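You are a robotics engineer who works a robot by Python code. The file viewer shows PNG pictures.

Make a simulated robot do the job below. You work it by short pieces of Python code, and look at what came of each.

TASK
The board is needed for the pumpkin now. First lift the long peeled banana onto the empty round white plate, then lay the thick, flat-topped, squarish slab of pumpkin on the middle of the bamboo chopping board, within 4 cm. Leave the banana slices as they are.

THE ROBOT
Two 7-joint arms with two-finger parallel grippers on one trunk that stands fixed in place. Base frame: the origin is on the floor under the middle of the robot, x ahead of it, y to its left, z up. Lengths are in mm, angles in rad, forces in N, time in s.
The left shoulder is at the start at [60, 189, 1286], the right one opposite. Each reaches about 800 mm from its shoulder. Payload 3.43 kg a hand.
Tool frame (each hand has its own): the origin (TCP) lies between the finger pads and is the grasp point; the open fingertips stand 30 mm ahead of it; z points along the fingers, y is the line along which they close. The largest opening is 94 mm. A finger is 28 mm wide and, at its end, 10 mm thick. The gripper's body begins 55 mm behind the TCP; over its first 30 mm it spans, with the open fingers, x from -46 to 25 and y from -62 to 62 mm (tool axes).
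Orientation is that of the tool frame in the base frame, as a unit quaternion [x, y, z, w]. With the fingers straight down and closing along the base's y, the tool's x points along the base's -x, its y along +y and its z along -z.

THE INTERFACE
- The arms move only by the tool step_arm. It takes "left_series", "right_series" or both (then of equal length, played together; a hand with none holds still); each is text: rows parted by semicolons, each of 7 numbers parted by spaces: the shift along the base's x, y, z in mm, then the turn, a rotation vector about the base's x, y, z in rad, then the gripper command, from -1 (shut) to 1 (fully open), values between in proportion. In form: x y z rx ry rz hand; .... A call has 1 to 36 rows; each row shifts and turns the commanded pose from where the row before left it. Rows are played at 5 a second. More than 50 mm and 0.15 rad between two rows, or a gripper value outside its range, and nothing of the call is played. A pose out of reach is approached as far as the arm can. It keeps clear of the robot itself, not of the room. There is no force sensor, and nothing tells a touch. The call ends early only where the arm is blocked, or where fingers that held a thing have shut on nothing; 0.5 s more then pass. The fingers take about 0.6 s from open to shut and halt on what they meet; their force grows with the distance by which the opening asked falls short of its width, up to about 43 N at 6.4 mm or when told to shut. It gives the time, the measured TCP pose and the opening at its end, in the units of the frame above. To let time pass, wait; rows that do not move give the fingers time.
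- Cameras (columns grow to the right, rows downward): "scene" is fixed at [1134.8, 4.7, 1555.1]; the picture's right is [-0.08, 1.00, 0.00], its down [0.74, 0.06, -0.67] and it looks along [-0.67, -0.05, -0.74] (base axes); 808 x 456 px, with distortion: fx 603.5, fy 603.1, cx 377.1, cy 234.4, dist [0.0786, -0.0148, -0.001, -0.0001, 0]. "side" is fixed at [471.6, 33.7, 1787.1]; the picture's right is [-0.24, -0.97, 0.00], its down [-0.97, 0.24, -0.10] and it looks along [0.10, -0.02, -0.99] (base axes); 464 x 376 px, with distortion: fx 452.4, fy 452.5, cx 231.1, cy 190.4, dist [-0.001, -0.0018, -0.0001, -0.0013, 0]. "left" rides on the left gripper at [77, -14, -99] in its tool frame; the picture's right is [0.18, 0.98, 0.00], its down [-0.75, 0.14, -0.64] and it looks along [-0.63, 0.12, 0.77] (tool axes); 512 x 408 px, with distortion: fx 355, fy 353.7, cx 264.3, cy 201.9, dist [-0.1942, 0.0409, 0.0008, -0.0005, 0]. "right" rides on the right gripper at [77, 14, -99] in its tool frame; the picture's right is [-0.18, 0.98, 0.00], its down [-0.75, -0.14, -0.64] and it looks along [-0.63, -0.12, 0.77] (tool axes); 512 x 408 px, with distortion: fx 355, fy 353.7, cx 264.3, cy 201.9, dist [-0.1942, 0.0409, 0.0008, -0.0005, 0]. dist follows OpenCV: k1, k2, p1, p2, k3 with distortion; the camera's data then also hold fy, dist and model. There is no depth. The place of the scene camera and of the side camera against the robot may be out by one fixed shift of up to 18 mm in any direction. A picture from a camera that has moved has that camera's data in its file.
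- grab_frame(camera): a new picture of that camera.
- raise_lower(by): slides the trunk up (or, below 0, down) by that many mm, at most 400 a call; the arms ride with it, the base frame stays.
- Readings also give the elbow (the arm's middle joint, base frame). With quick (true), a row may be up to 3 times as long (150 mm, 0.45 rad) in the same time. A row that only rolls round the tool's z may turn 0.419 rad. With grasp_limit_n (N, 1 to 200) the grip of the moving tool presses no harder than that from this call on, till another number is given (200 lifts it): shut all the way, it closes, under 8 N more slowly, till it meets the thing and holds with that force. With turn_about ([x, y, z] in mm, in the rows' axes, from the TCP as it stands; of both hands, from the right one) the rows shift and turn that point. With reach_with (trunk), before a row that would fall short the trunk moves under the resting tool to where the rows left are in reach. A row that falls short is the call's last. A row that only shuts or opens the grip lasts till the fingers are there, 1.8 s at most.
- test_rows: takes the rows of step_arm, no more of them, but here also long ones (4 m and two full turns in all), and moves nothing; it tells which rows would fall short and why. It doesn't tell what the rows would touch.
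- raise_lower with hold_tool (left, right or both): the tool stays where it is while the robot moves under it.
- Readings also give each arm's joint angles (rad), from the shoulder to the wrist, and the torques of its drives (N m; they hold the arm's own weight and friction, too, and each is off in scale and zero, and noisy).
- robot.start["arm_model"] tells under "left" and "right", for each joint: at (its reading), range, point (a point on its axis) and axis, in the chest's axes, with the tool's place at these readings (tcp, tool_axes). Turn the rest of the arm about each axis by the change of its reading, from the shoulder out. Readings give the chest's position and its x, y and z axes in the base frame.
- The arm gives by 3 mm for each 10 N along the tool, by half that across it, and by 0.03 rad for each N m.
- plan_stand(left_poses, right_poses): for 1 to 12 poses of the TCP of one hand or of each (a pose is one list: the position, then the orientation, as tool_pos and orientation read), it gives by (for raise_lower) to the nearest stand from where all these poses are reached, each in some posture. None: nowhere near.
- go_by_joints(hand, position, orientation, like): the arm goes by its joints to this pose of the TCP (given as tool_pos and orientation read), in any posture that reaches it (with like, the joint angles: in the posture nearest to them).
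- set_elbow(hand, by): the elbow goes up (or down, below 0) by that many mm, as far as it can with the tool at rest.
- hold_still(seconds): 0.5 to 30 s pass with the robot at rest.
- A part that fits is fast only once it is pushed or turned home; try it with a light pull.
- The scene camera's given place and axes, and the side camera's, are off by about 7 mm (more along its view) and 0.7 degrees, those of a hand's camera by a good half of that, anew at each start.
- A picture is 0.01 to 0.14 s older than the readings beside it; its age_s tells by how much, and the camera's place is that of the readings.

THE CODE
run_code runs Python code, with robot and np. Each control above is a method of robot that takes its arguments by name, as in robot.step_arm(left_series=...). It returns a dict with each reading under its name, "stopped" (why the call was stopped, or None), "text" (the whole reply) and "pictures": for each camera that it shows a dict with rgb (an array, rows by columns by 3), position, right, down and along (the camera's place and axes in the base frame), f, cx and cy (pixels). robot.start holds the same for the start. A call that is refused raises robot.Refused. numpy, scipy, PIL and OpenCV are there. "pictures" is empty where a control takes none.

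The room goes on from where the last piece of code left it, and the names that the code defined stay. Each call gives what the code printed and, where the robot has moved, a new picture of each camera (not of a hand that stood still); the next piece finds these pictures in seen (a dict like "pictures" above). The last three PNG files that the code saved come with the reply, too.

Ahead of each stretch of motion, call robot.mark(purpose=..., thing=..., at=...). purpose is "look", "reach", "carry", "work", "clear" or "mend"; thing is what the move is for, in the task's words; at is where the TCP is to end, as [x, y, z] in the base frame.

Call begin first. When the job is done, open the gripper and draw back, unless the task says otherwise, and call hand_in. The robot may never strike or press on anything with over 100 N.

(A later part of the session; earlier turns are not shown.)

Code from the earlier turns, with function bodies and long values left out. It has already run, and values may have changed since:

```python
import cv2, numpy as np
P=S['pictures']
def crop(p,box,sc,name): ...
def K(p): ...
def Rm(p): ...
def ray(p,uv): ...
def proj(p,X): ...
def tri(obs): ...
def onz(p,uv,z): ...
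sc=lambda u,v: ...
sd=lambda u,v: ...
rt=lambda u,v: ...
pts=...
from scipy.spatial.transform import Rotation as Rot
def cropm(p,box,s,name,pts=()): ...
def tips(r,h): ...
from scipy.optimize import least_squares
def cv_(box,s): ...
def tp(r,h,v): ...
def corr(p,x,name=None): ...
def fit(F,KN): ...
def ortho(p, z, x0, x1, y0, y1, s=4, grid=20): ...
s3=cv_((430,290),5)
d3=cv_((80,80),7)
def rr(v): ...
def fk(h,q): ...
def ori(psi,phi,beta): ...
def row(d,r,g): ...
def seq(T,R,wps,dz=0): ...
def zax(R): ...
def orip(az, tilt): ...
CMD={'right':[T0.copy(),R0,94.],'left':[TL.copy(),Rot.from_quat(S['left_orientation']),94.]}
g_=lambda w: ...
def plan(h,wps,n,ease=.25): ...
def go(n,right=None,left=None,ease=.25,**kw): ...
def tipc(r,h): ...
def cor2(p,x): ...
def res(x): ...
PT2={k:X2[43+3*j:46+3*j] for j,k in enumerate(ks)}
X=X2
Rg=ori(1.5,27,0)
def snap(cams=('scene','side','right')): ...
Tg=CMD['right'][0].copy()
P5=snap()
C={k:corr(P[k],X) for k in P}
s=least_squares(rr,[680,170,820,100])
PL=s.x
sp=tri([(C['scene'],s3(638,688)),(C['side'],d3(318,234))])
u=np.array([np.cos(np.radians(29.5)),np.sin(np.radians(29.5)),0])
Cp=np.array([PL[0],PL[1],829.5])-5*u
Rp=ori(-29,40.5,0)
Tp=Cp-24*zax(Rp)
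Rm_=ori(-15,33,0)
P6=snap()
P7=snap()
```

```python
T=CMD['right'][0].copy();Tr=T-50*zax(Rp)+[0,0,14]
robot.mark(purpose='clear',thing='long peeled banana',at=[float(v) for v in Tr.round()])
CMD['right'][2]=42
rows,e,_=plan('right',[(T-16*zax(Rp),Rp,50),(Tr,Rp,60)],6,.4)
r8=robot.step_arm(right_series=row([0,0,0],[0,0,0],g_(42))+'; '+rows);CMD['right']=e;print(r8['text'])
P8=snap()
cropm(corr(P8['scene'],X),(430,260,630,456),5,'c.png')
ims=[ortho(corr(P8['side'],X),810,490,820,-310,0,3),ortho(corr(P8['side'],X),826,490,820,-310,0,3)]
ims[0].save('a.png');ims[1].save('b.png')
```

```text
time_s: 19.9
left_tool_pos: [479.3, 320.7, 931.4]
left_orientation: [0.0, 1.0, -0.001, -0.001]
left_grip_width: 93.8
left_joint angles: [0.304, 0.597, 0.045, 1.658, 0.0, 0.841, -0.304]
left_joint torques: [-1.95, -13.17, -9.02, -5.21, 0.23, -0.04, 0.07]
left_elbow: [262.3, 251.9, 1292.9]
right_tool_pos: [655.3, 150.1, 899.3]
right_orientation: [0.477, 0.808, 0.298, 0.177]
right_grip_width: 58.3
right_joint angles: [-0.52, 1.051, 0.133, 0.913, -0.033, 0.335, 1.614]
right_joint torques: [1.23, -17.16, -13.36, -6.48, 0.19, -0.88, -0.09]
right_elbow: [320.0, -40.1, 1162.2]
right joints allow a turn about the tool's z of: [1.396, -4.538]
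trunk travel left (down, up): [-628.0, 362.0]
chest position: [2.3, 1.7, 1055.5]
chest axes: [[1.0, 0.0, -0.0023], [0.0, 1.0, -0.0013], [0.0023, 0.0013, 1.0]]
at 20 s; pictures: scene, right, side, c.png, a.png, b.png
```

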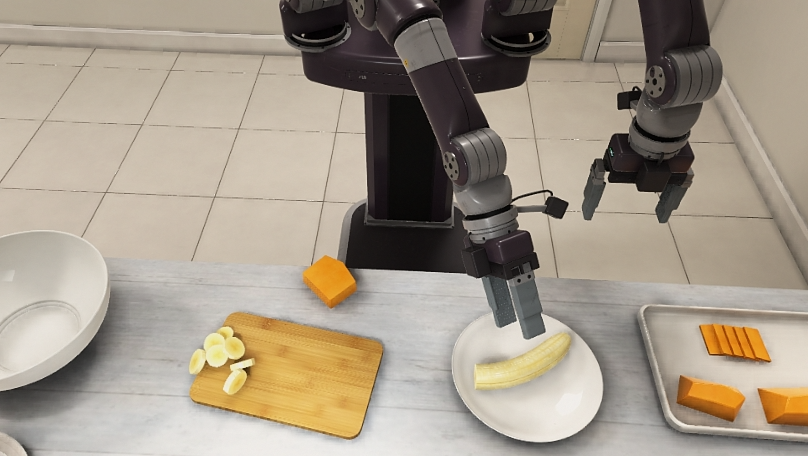

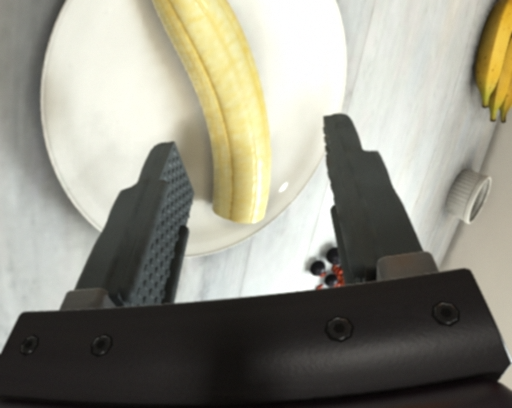

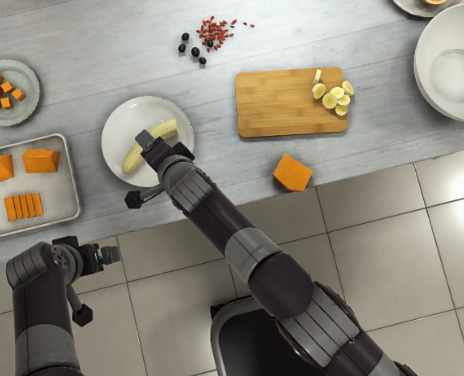

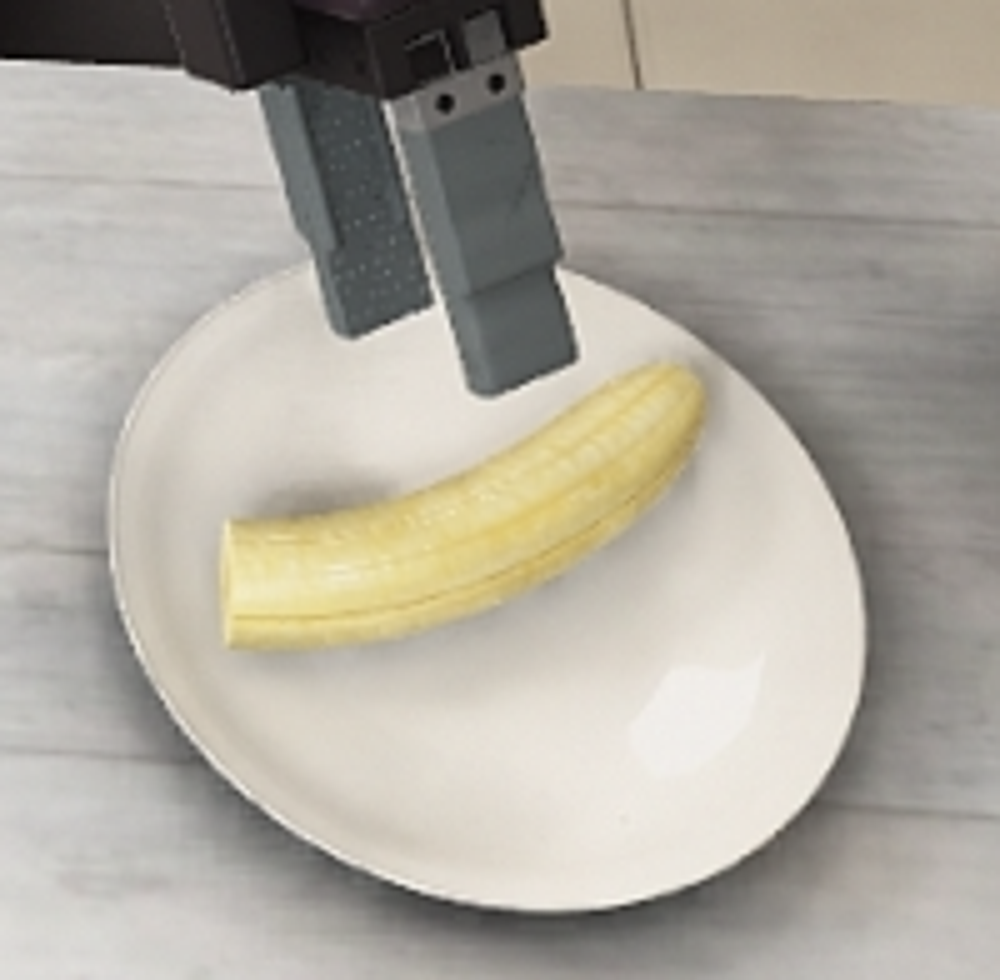

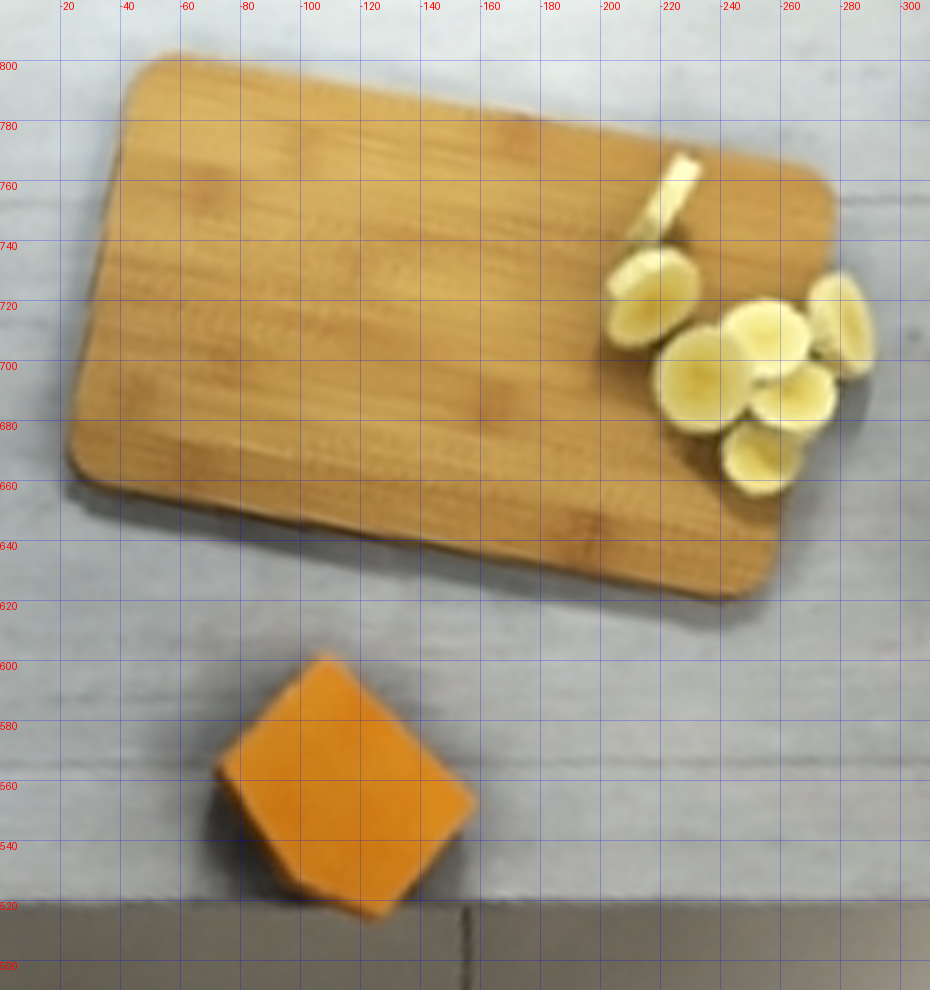

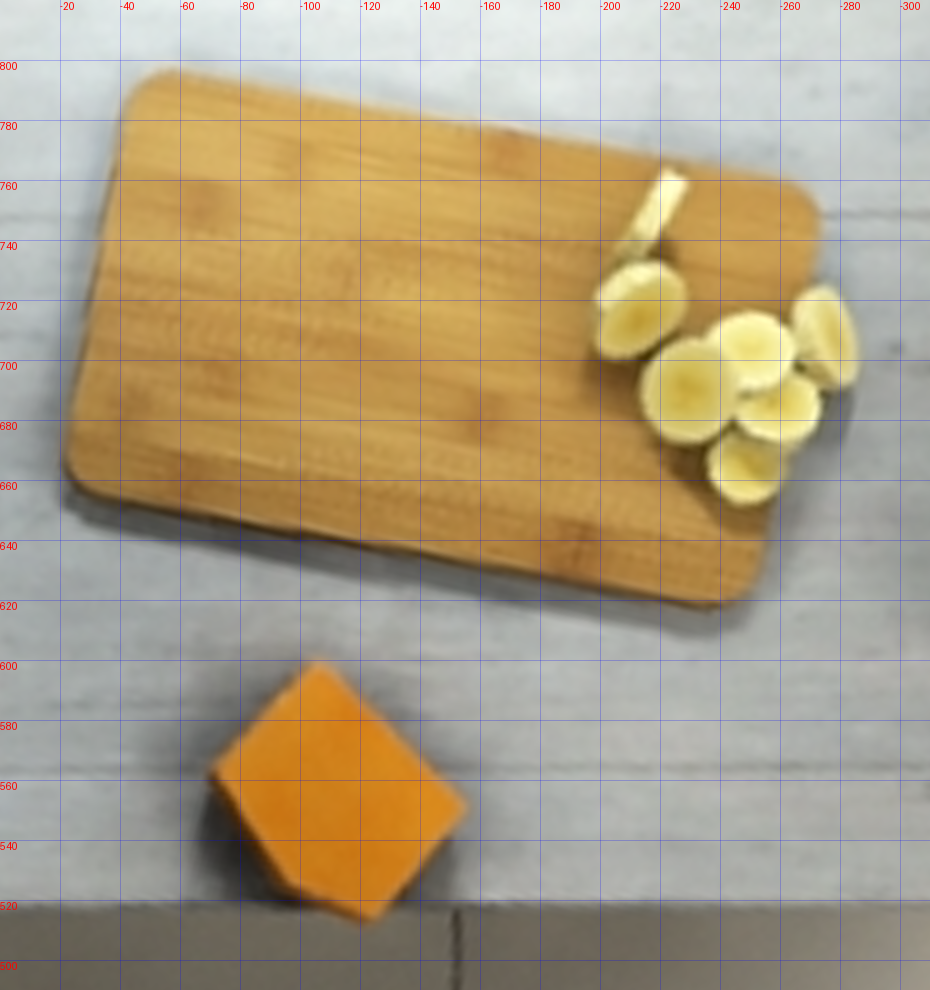

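```python
Rs=orip(48.3,28);Cs=np.array([556.1,-113.8,815.8]);Ts=Cs-24*zax(Rs)
Rb=orip(68,28);Tb=np.array([708,-138,825])-24*zax(Rb)
T,R,_=CMD['right']
print(robot.test_rows(right_series=seq(T,R,[(Ts-45*zax(Rs),Rs),(Ts,Rs),(Ts+[10,0,40],Rs),(Tb+[-5,3,25],Rb),(Tb,Rb),(Tb-60*zax(Rb),Rb)]))['text'])
robot.mark(purpose='reach',thing='slab of pumpkin',at=[float(v) for v in Ts.round()])
r9=go(13,right=[(Ts-48*zax(Rs),Rs,94)],ease=.35)
P9=snap()
mk=[PT2[k] for k in list(pts)[:5]]
cropm(corr(P9['right'],X),(60,0,460,320),3,'b.png',mk+[Cs])
cropm(corr(P9['scene'],X),(250,180,430,330),6,'c.png',tipc(r9,'right'))
```

```text
every row is in reach
time_s: 23.0
left_tool_pos: [479.3, 320.6, 931.4]
left_orientation: [0.0, 1.0, 0.0, -0.001]
left_grip_width: 93.8
left_joint angles: [0.304, 0.576, 0.091, 1.63, 0.0, 0.845, -0.304]
left_joint torques: [-2.01, -13.06, -8.63, -4.79, 0.28, -0.04, 0.03]
left_elbow: [261.9, 251.6, 1291.6]
right_tool_pos: [528.4, -90.5, 879.8]
right_orientation: [0.345, 0.907, -0.086, 0.227]
right_grip_width: 93.2
right_joint angles: [-0.387, 0.588, 0.337, 1.571, -0.857, 0.593, 1.829]
right_joint torques: [1.49, -13.72, -10.77, -4.38, -0.12, 0.01, -0.13]
right_elbow: [277.1, -98.4, 1256.5]
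right joints allow a turn about the tool's z of: [1.222, -4.887]
trunk travel left (down, up): [-628.0, 362.0]
chest position: [2.1, 1.3, 1055.6]
chest axes: [[1.0, 0.0, -0.002], [0.0, 1.0, -0.0009], [0.002, 0.0009, 1.0]]
at 23 s; pictures: scene, right, side, b.png, c.png
```

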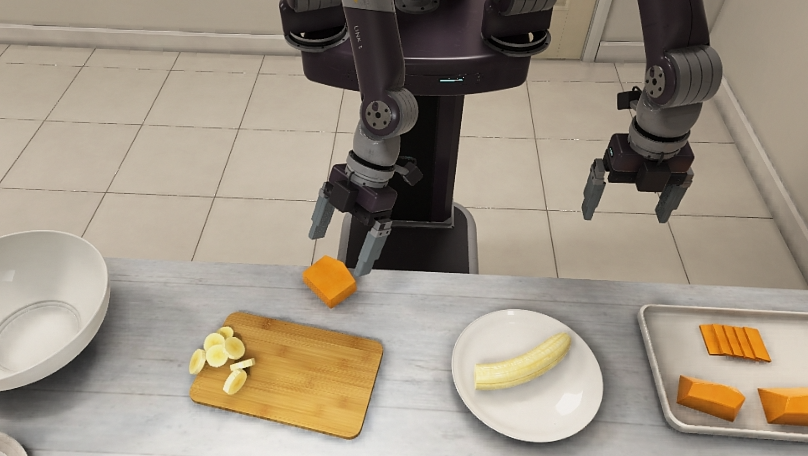

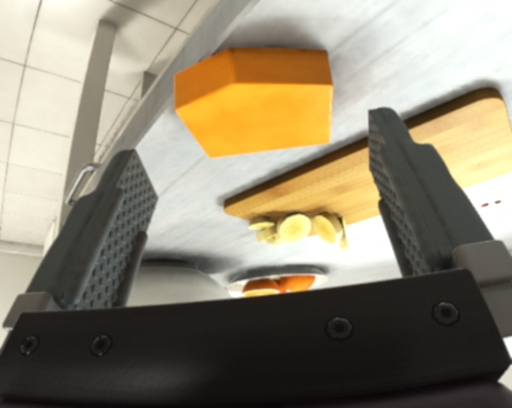

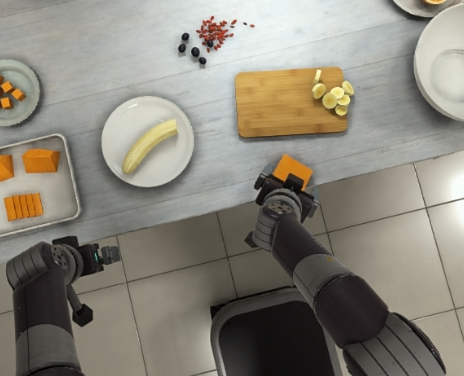

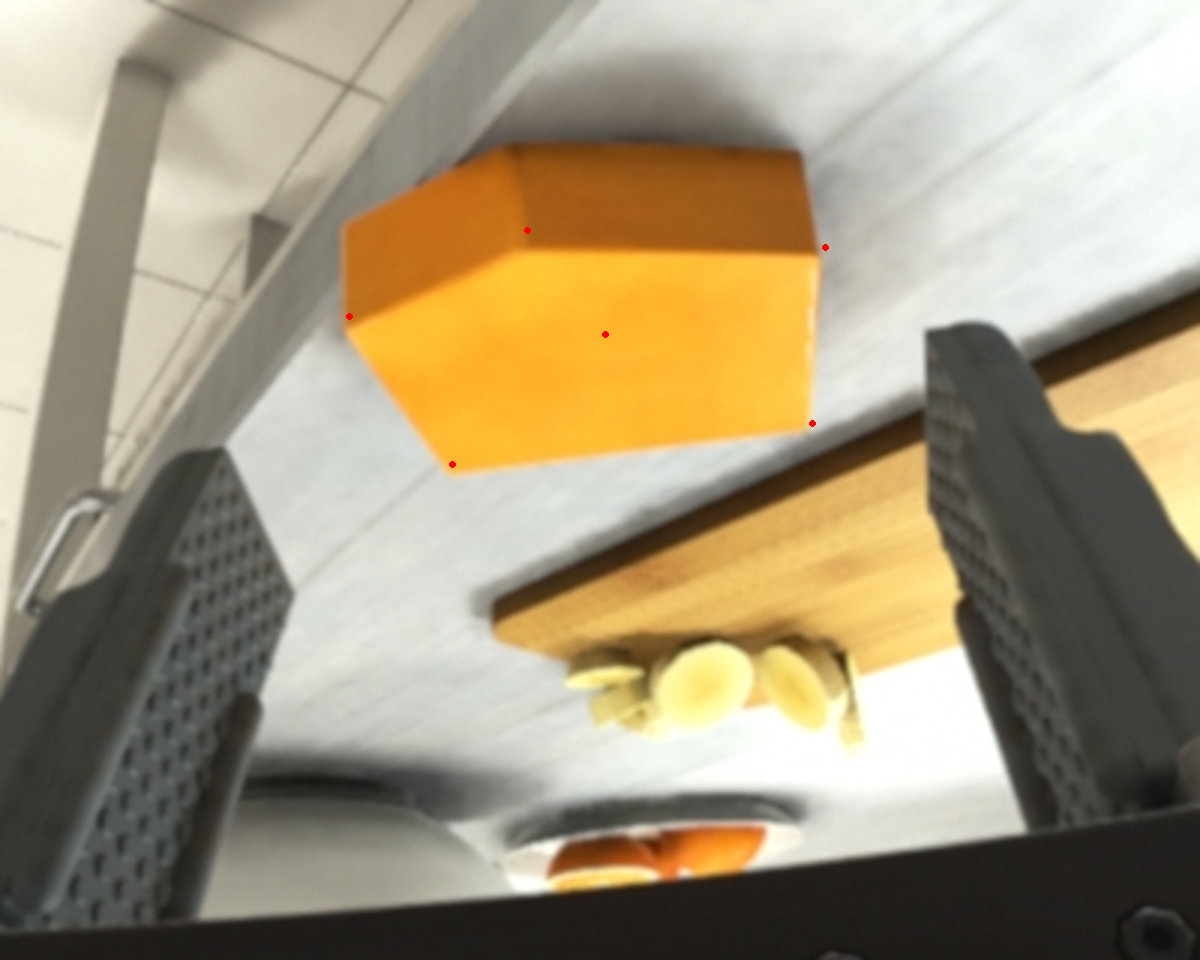

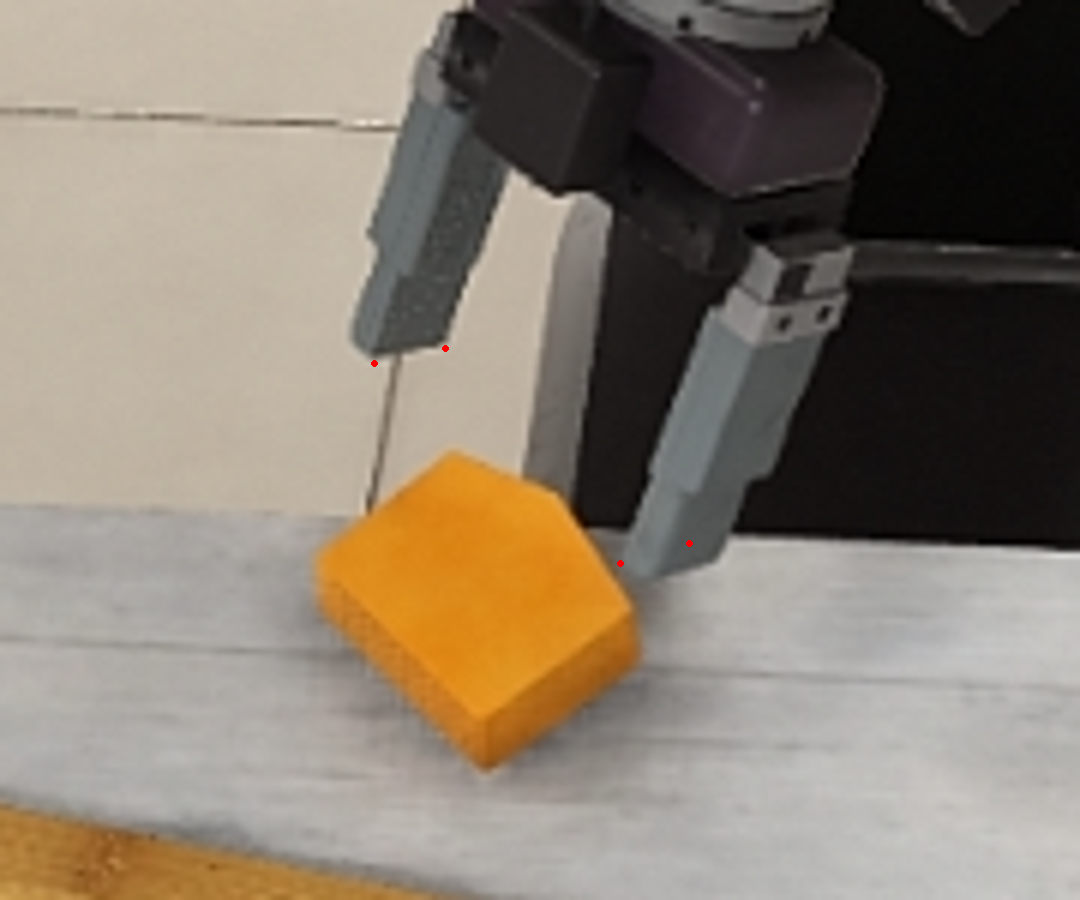

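```python
w9=cv_((60,0),3);c9=corr(P9['right'],X)
top={'pA(front)':(809,428),'pB(left)':(820,255),'pC':(528,250),'pD':(347,331),'pE':(452,472)}
for k,a in top.items():
    print(k,tri([(c9,w9(*a)),(C['scene'],pts[k][0]),(C['side'],pts[k][1]),(C['right'],pts[k][2])]))
print('Bb',tri([(c9,w9(801,152)),(C['scene'],sc(934,245))]),'Db',tri([(c9,w9(341,226)),(C['right'],rt(620,97))]),'Cb',tri([(c9,w9(507,143)),(C['right'],rt(757,133))]))
for z in (799,801,803): print(z,onz(c9,w9(801,152),z),onz(c9,w9(507,143),z),onz(c9,w9(341,226),z))
n=np.array([np.cos(X[28]),np.sin(X[28]),0])
for a in ((800,461),(800,492),(600,550),(600,577)):
    o,d=ray(c9,w9(*a));print(a,(o+d*(X[29]-o@n)/(d@n)).round(1))
```

```text
pA(front) (array([ 600.3, -107.4,  823.4]), [0.2, 0.4, 0.5, 0.3])
pB(left) (array([564.3, -72.2, 823.2]), [0.8, 0.4, 0.9, 0.6])
pC (array([526.8, -96.1, 822.3]), [1.3, 1.6, 0.9, 0.5])
pD (array([ 513.5, -125.3,  823.5]), [1.0, 0.8, 0.7, 0.7])
pE (array([ 551.2, -156.4,  822.4]), [0.9, 1.2, 1.2, 0.3])
Bb (array([563.3, -71.3, 803.1]), [0.0, 0.0]) Db (array([ 511.8, -126.8,  802.3]), [0.0, 0.0]) Cb (array([524.2, -96.3, 803.2]), [0.0, 0.0])
799 [566.8 -73.6 799. ] [526.5 -99.5 799. ] [ 513.2 -130.   799. ]
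801 [565.1 -72.5 801. ] [525.4 -98.  801. ] [ 512.3 -128.1  801. ]
803 [563.4 -71.4 803. ] [524.3 -96.5 803. ] [ 511.4 -126.1  803. ]
(800, 461) [ 639.2 -140.1  802.4]
(800, 492) [ 639.  -141.6  810.4]
(600, 550) [ 627.6 -203.6  802.2]
(600, 577) [ 627.4 -204.5  810.1]
at 23 s; pictures: none, as the robot has not moved
```

```python
Ts=Ts+[0,0,0.7]
robot.mark(purpose='reach',thing='slab of pumpkin',at=[float(v) for v in Ts.round()])
rows,e,_=plan('right',[(Ts,Rs,88)],6,.4)
r10=robot.step_arm(right_series=rows+'; '+row([0,0,0],[0,0,0],-1),grasp_limit_n=15);e[2]=0;CMD['right']=e;print(r10['text'])
P10=snap()
cropm(corr(P10['right'],X),(60,0,460,320),3,'b.png',mk)
cropm(corr(P10['scene'],X),(250,180,430,330),6,'c.png')
```

```text
time_s: 26.2
left_tool_pos: [479.3, 320.5, 931.5]
left_orientation: [0.0, 1.0, 0.0, -0.001]
left_grip_width: 93.8
left_joint angles: [0.304, 0.576, 0.091, 1.63, 0.0, 0.845, -0.304]
left_joint torques: [-2.15, -12.87, -9.15, -5.17, 0.23, 0.03, 0.0]
left_elbow: [261.9, 251.6, 1291.6]
right_tool_pos: [545.8, -105.0, 838.4]
right_orientation: [0.346, 0.906, -0.09, 0.226]
right_grip_width: 73.7
right_joint angles: [-0.342, 0.696, 0.367, 1.478, -0.923, 0.548, 1.864]
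right_joint torques: [1.05, -13.41, -11.33, -4.63, -0.14, 0.1, -0.19]
right_elbow: [301.9, -101.6, 1226.4]
right joints allow a turn about the tool's z of: [1.222, -4.887]
trunk travel left (down, up): [-628.0, 362.0]
chest position: [2.2, 1.2, 1055.6]
chest axes: [[1.0, 0.0, -0.0021], [0.0, 1.0, -0.0007], [0.0021, 0.0007, 1.0]]
at 26 s; pictures: scene, right, side, b.png, c.png
```

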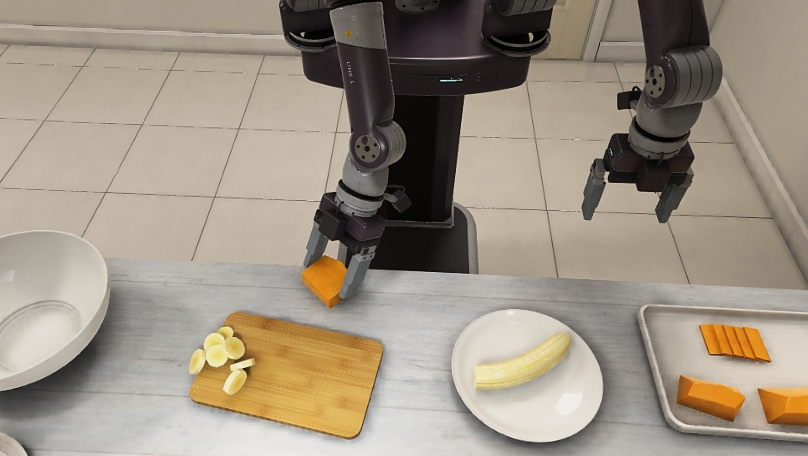

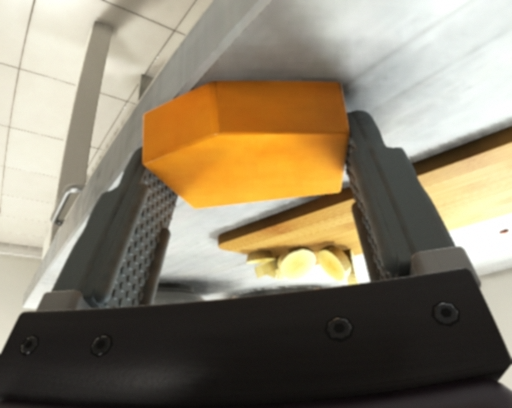

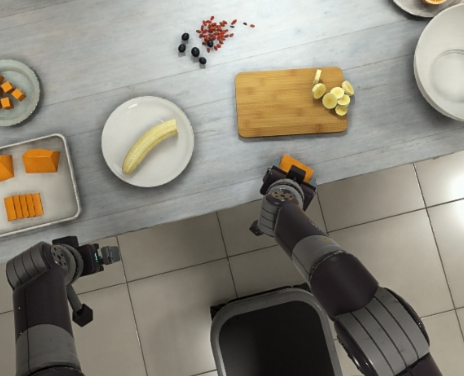

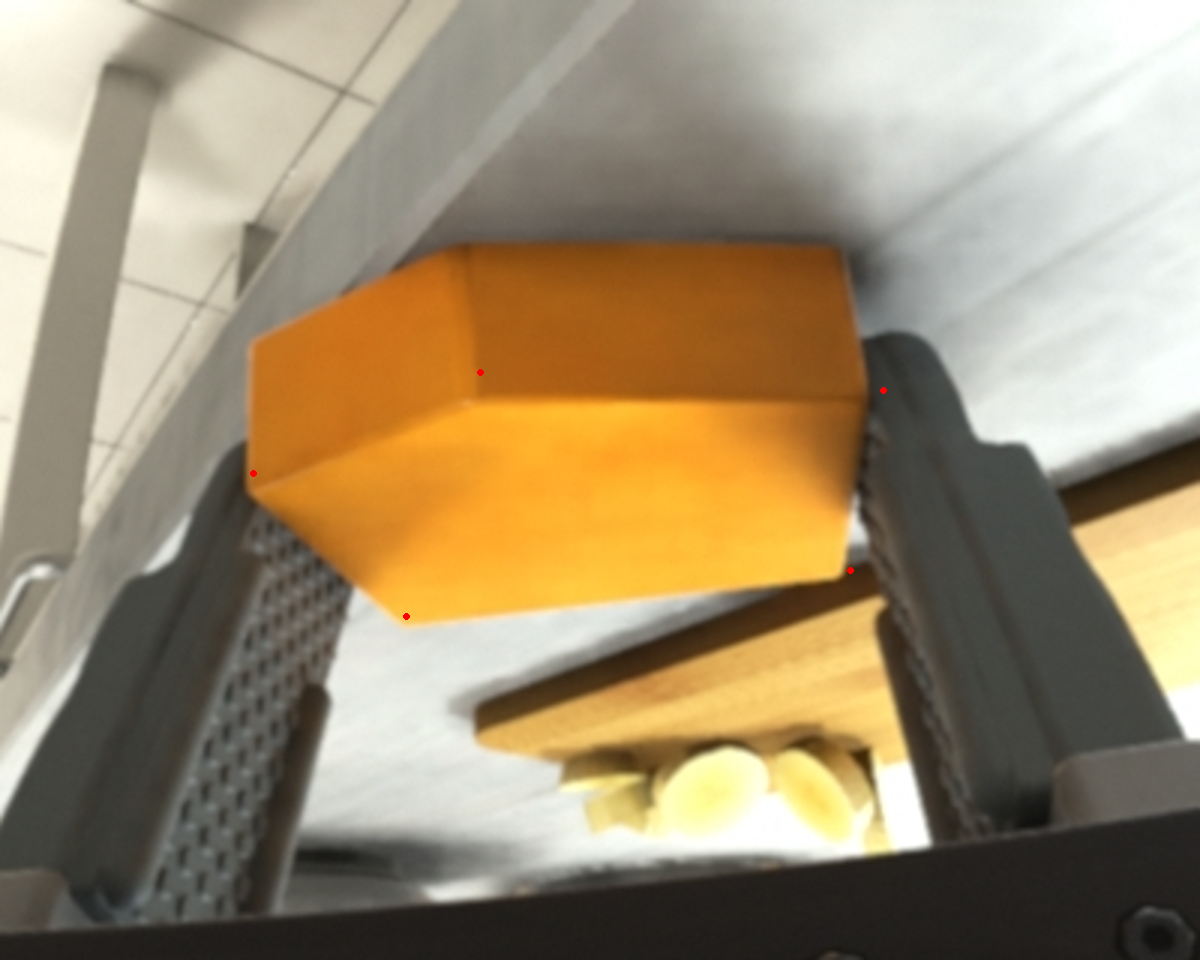

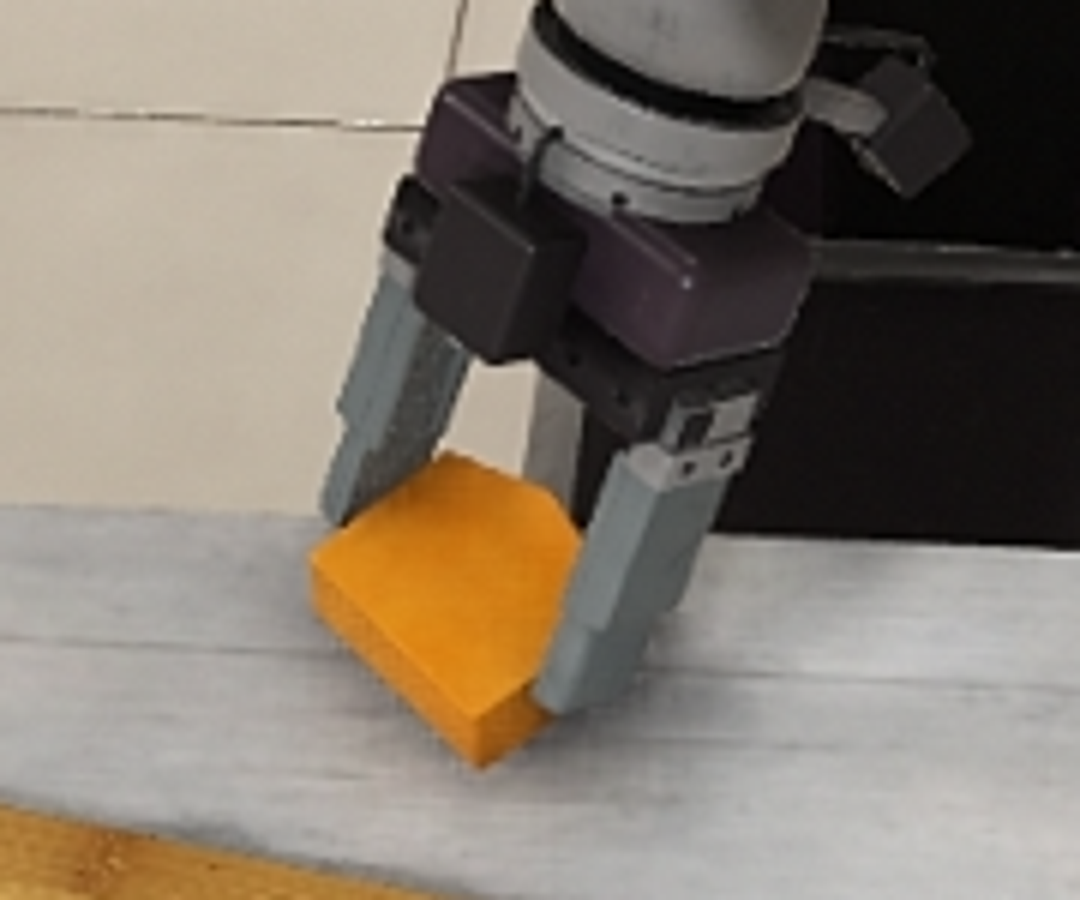

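```python
Tb=np.array([708,-138,0])-24*zax(Rb);Tb[2]=Ts[2]+7.6
robot.mark(purpose='carry',thing='slab of pumpkin',at=[float(v) for v in Tb.round()])
r11=go(11,right=[(Ts+[8,0,28],Rs,0),(Ts+[70,-8,52],orip(58,28),0),(Tb+[-6,3,32],Rb,0)],ease=.35)
P11=snap()
cropm(corr(P11['right'],X),(60,0,460,320),3,'b.png')
cropm(corr(P11['scene'],X),(170,240,410,450),5,'c.png',[[711.5,-151.7,810]])
```

```text
time_s: 29.8
left_tool_pos: [479.3, 320.4, 931.5]
left_orientation: [0.0, 1.0, 0.0, -0.001]
left_grip_width: 93.8
left_joint angles: [0.304, 0.574, 0.091, 1.632, 0.0, 0.845, -0.304]
left_joint torques: [-1.84, -12.56, -8.58, -5.14, 0.24, 0.01, 0.02]
left_elbow: [262.8, 250.2, 1292.9]
right_tool_pos: [686.3, -130.8, 878.9]
right_orientation: [0.187, 0.952, -0.049, 0.238]
right_grip_width: 41.0
right_joint angles: [-0.175, 1.056, 0.045, 1.026, -0.443, 0.637, 0.873]
right_joint torques: [1.18, -16.98, -12.8, -5.97, -0.11, -0.51, -0.17]
right_elbow: [353.6, -137.3, 1172.1]
right joints allow a turn about the tool's z of: [2.094, -3.84]
trunk travel left (down, up): [-628.0, 362.0]
chest position: [2.1, 1.2, 1056.0]
chest axes: [[1.0, 0.0, -0.0025], [0.0, 1.0, -0.0006], [0.0025, 0.0006, 1.0]]
stopped in row 11 (right hand): the held thing left the tool; the commanded pose is now the measured one
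at 31 s; pictures: scene, right, side, b.png, c.png
```

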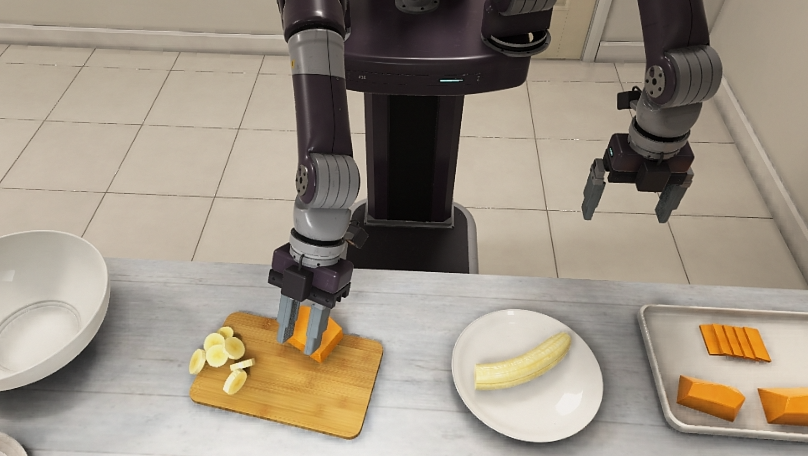

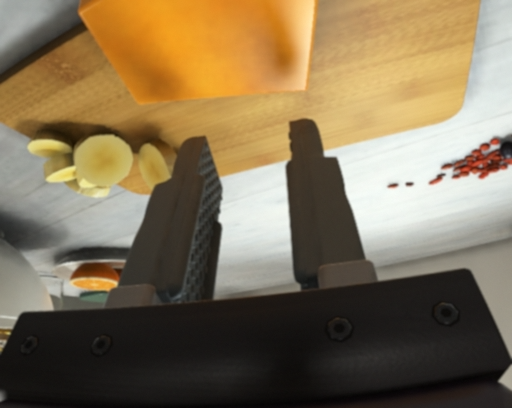

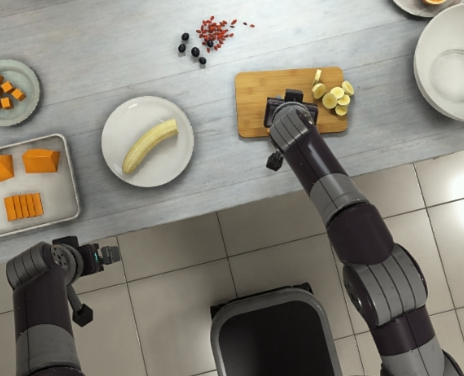

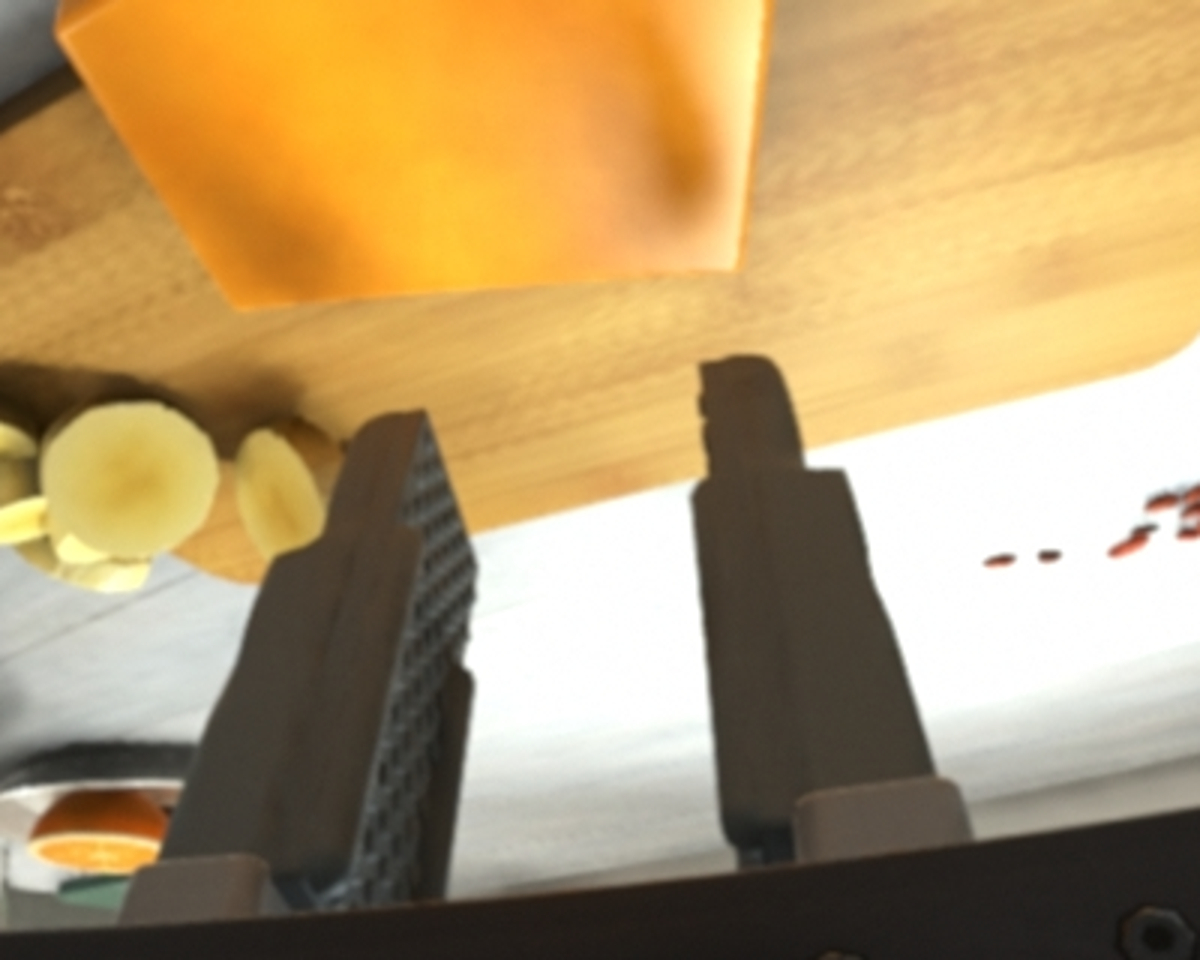

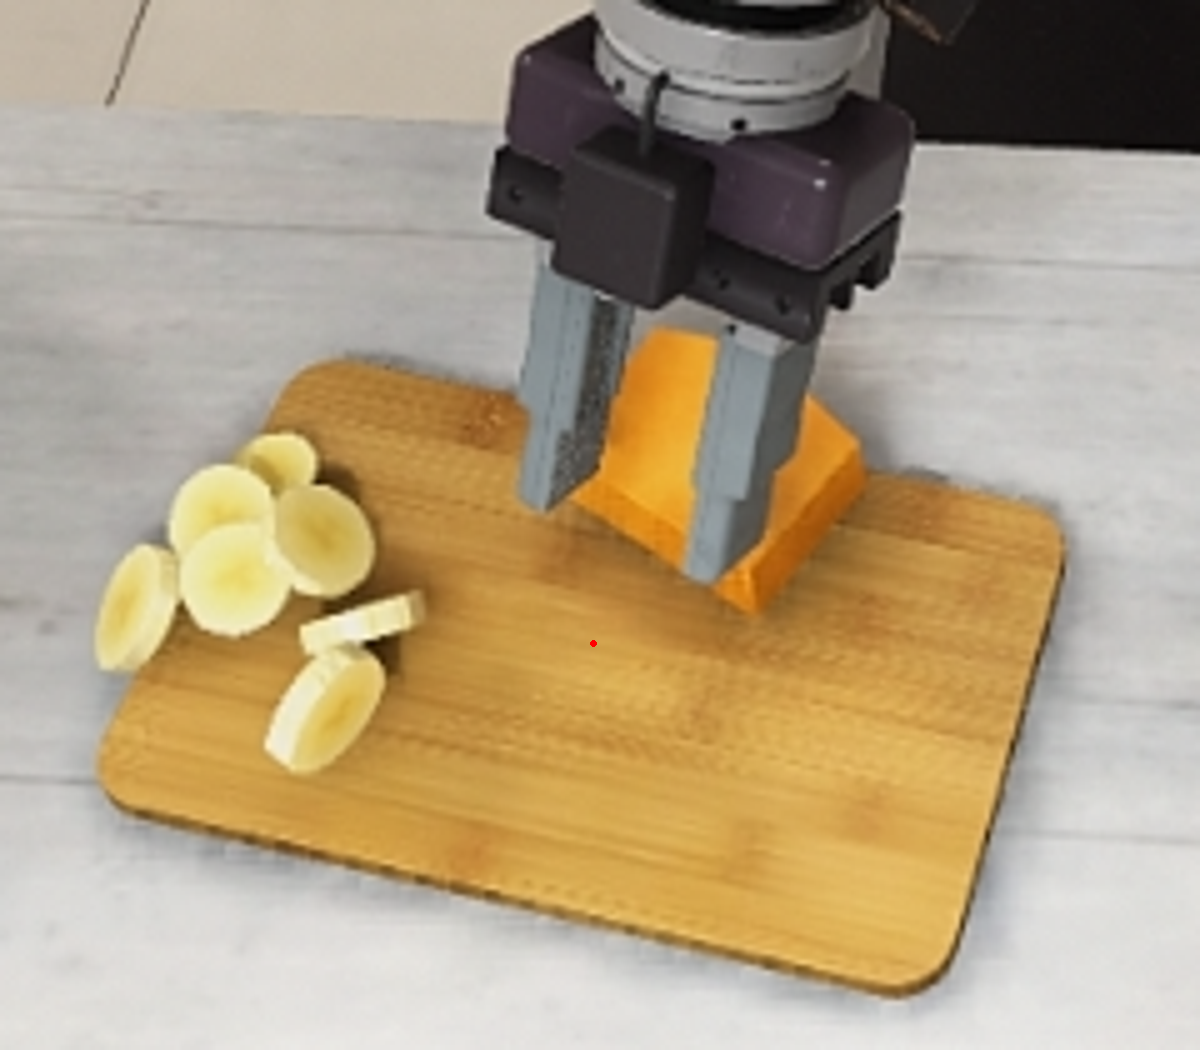

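```python
c11=corr(P11['right'],X);s11=corr(P11['scene'],X)
old={'A':[600.3,-107.4],'B':[564.3,-72.2],'C':[526.8,-96.1],'D':[513.5,-125.3],'E':[551.2,-156.4]}
obs=[('D',onz(c11,w9(60,35),831)),('E',onz(c11,w9(238,310),831)),('A',onz(c11,w9(737,268),831)),('B',onz(s11,sc(861,443),831)),('A',onz(s11,sc(750,562),831)),('D',onz(s11,sc(655,329),831))]
print(obs)
print(tri([(c11,w9(60,35)),(s11,sc(655,329))]),tri([(c11,w9(737,268)),(s11,sc(750,562))]))
poly=np.array(list(old.values()),np.float32);M=cv2.moments(poly);cen=np.array([M['m10'],M['m01']])/M['m00'];print('centroid',cen)
def rigid(obs):
    f=lambda v,p:np.array([[np.cos(v[2]),-np.sin(v[2])],[np.sin(v[2]),np.cos(v[2])]])@(np.array(p)-cen)+v[:2]
    s=least_squares(lambda v:np.concatenate([f(v,old[k])-p[:2] for k,p in obs]),[660,-130,.2])
    print('centre',s.x[:2].round(1),'turn',np.degrees(s.x[2]).round(1),s.fun.round(1),'off middle',np.linalg.norm(s.x[:2]-[711.5,-151.7]).round(1))
    return s.x,{k:f(s.x,p).round(1) for k,p in old.items()}
v,new=rigid(obs);print(new)
```

```text
[('D', array([ 620.4, -149.8,  831. ])), ('E', array([ 664.3, -171. ,  831. ])), ('A', array([ 700.4, -111.6,  831. ])), ('B', array([655.5, -82.2, 831. ])), ('A', array([ 695.8, -108.4,  831. ])), ('D', array([ 619.8, -146.9,  831. ]))]
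(array([ 620.1, -147.4,  832.6]), [1.0, 1.0]) (array([ 697.1, -109.2,  833.7]), [1.2, 1.2])
centroid [ 555.06487621 -113.32306513]
centre [ 656.7 -126.6] turn 14.5 [-0.9  1.2 -0.5  1.8 -1.4  2.1 -0.1 -2.3  3.2 -1.1 -0.3 -1.7] off middle 60.3
{'A': array([ 699. , -109.5]), 'B': array([655.4, -84.5]), 'C': array([ 625., -117.]), 'D': array([ 619.5, -148.6]), 'E': array([ 663.8, -169.2])}
at 31 s; pictures: none, as the robot has not moved
```

```python
CMD['right']=[np.array(r11['right_tool_pos']),Rot.from_quat(r11['right_orientation']),94]
az=48.3+np.degrees(v[2]);tl=22
fw=lambda az:np.array([np.sin(np.radians(az)),-np.cos(np.radians(az)),0])
Rs2=orip(az,tl);Ts2=np.array([v[0],v[1],0])+7*fw(az)-24*zax(Rs2)
Ts2[2]=810.2+0.8+30*np.cos(np.radians(tl))+13*np.sin(np.radians(tl))
Rb2=orip(70,tl);Tb2=np.array([707,-136,0])+7*fw(70)-24*zax(Rb2);Tb2[2]=Ts2[2]
T,R,_=CMD['right'];print(Ts2,Tb2,np.linalg.norm(Tb2-205*zax(Rb2)-[59,-189,1056]))
t=robot.test_rows(right_series=seq(T,R,[(Ts2+[0,0,27],Rs2),(Ts2,Rs2),(Ts2+[5,0,10],Rs2),(Tb2+[0,0,10],Rb2),(Tb2,Rb2),(Tb2-50*zax(Rb2),Rb2)]))['text'];print(t)
if t.startswith('every'):
    robot.mark(purpose='mend',thing='slab of pumpkin',at=[float(a) for a in Ts2.round()])
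    r12=go(5,right=[(Ts2+[0,0,27],Rs2,94)],ease=.4,grasp_limit_n=32)
    P12=snap()
    cropm(corr(P12['right'],X),(60,0,460,320),3,'b.png',[list(p)+[831] for p in new.values()])
    cropm(corr(P12['scene'],X),(170,240,410,450),5,'c.png',[list(p)+[831] for p in new.values()])
```

```text
[ 654.95779991 -125.66935487  843.68540135] [ 705.12948711 -135.31918898  843.68540135] 579.9340477118335
every row is in reach
time_s: 33.4
left_tool_pos: [479.3, 320.4, 931.5]
left_orientation: [0.0, 1.0, 0.0, -0.001]
left_grip_width: 93.8
left_joint angles: [0.304, 0.574, 0.091, 1.632, 0.0, 0.845, -0.304]
left_joint torques: [-1.95, -12.95, -8.91, -4.97, 0.24, 0.01, 0.02]
left_elbow: [262.8, 250.2, 1292.9]
right_tool_pos: [655.8, -126.9, 871.4]
right_orientation: [0.232, 0.954, -0.044, 0.187]
right_grip_width: 93.9
right_joint angles: [-0.182, 1.005, 0.07, 1.096, -0.37, 0.688, 0.911]
right_joint torques: [1.76, -16.26, -12.32, -5.89, 0.0, -0.35, -0.2]
right_elbow: [345.6, -134.3, 1187.5]
right joints allow a turn about the tool's z of: [2.094, -3.84]
trunk travel left (down, up): [-628.0, 362.0]
chest position: [2.0, 1.2, 1056.0]
chest axes: [[1.0, 0.0, -0.0024], [0.0, 1.0, -0.0006], [0.0024, 0.0006, 1.0]]
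at 33 s; pictures: scene, right, side, b.png, c.png
```

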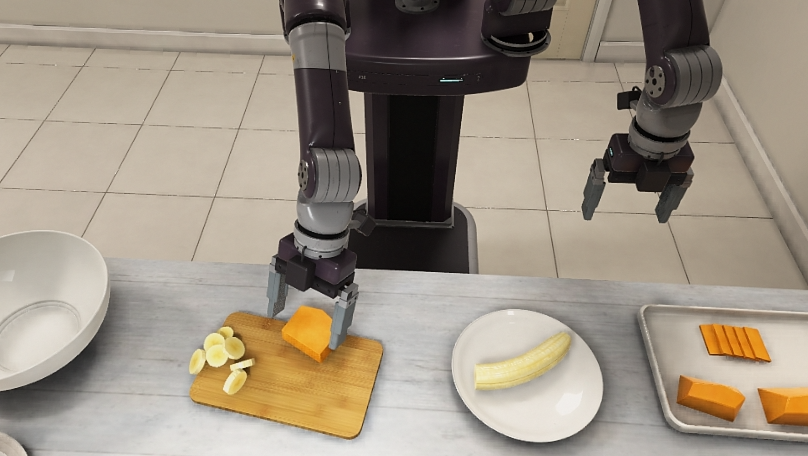

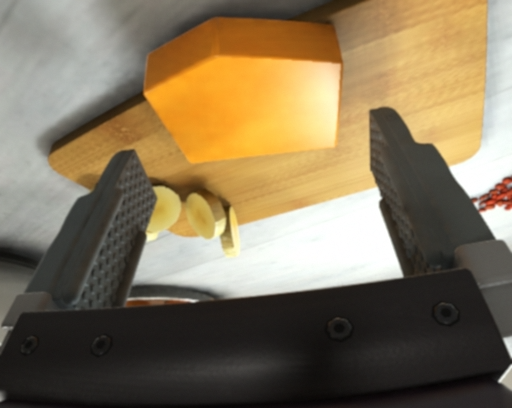

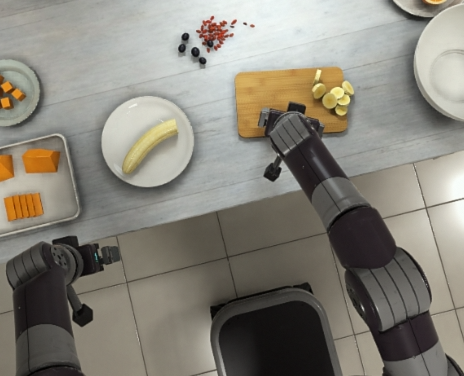

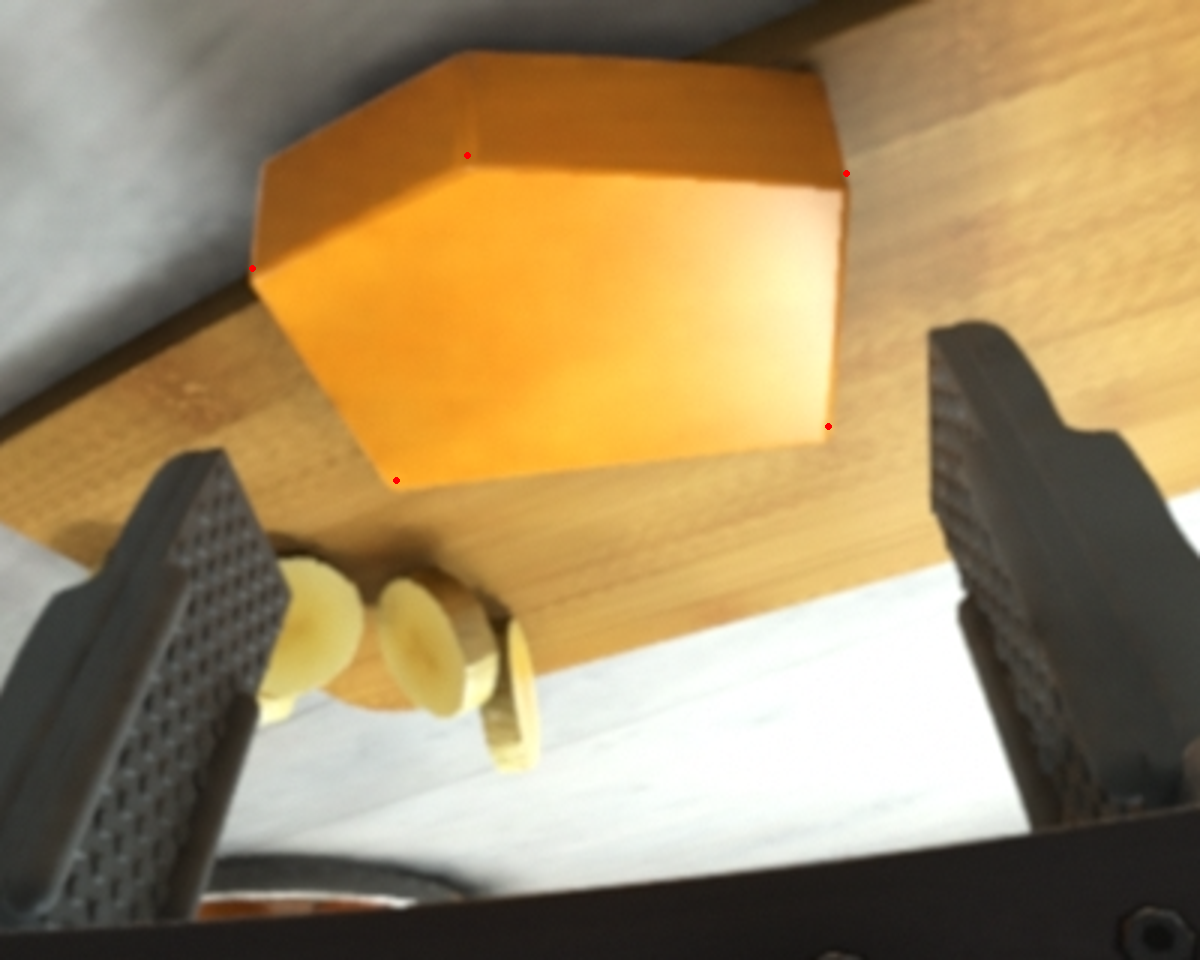

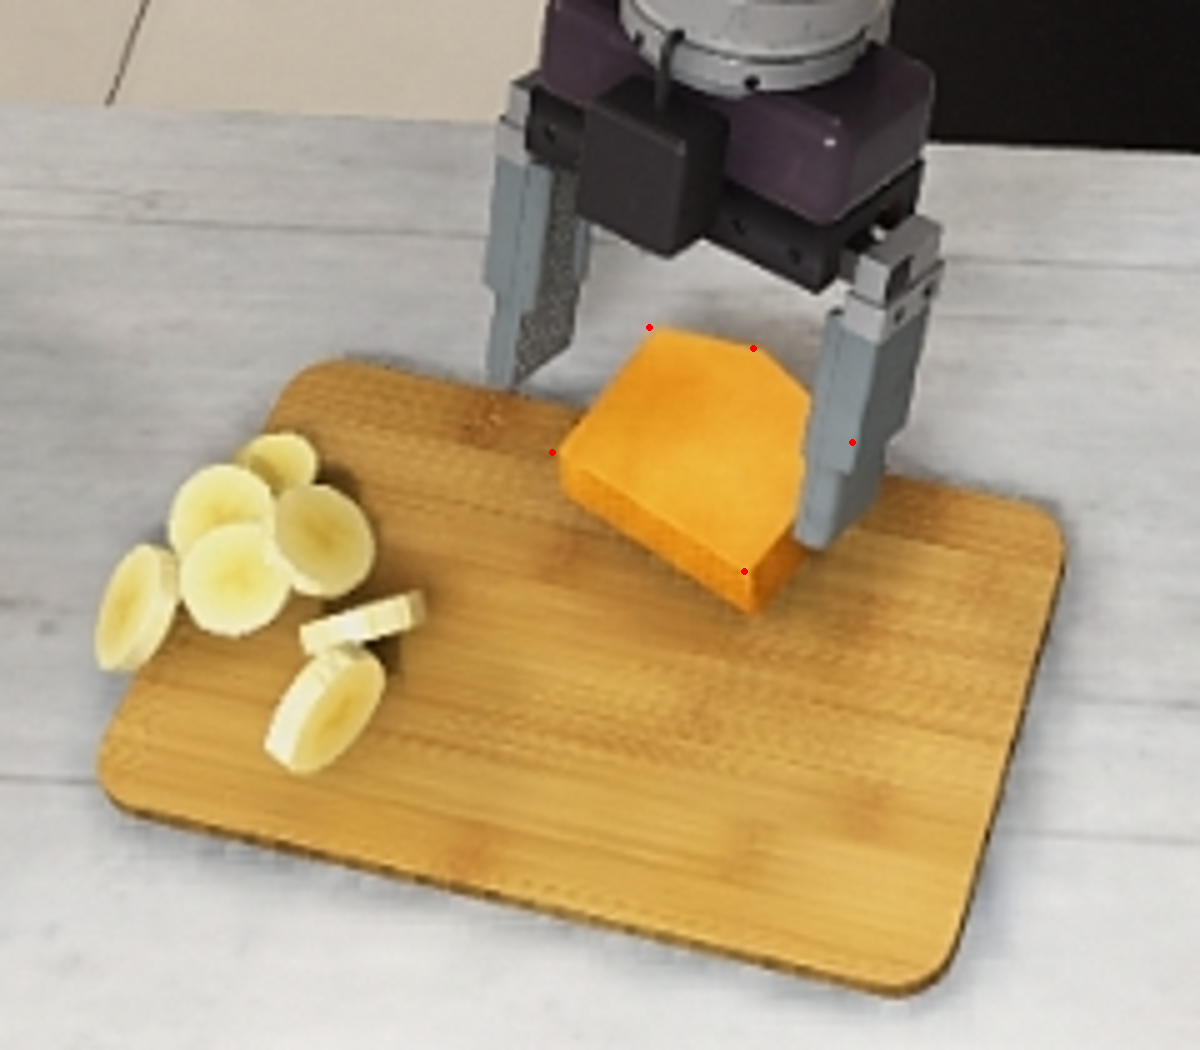

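```python
Ts2=Ts2+[-0.5,1.0,0]
rows,e,_=plan('right',[(Ts2,Rs2,88)],4,.4)
r13=robot.step_arm(right_series=rows+'; '+row([0,0,0],[0,0,0],-1),grasp_limit_n=32);e[2]=0;CMD['right']=e;print(r13['text'])
P13=snap()
cropm(corr(P13['right'],X),(60,0,460,320),3,'b.png')
cropm(corr(P13['scene'],X),(170,240,410,450),5,'c.png')
```

```text
time_s: 35.9
left_tool_pos: [479.3, 320.4, 931.5]
left_orientation: [0.0, 1.0, 0.0, -0.001]
left_grip_width: 93.8
left_joint angles: [0.304, 0.574, 0.091, 1.632, 0.0, 0.845, -0.304]
left_joint torques: [-1.77, -13.12, -8.72, -4.82, 0.25, 0.0, 0.03]
left_elbow: [262.8, 250.2, 1292.9]
right_tool_pos: [655.5, -124.3, 842.9]
right_orientation: [0.231, 0.954, -0.046, 0.186]
right_grip_width: 73.2
right_joint angles: [-0.187, 1.052, 0.087, 1.073, -0.391, 0.654, 0.942]
right_joint torques: [1.08, -17.03, -12.51, -5.82, -0.06, -0.41, -0.1]
right_elbow: [348.4, -132.4, 1167.2]
right joints allow a turn about the tool's z of: [2.094, -3.84]
trunk travel left (down, up): [-628.0, 362.0]
chest position: [2.0, 1.2, 1056.0]
chest axes: [[1.0, 0.0, -0.0024], [0.0, 1.0, -0.0006], [0.0024, 0.0006, 1.0]]
at 36 s; pictures: scene, right, side, b.png, c.png
```

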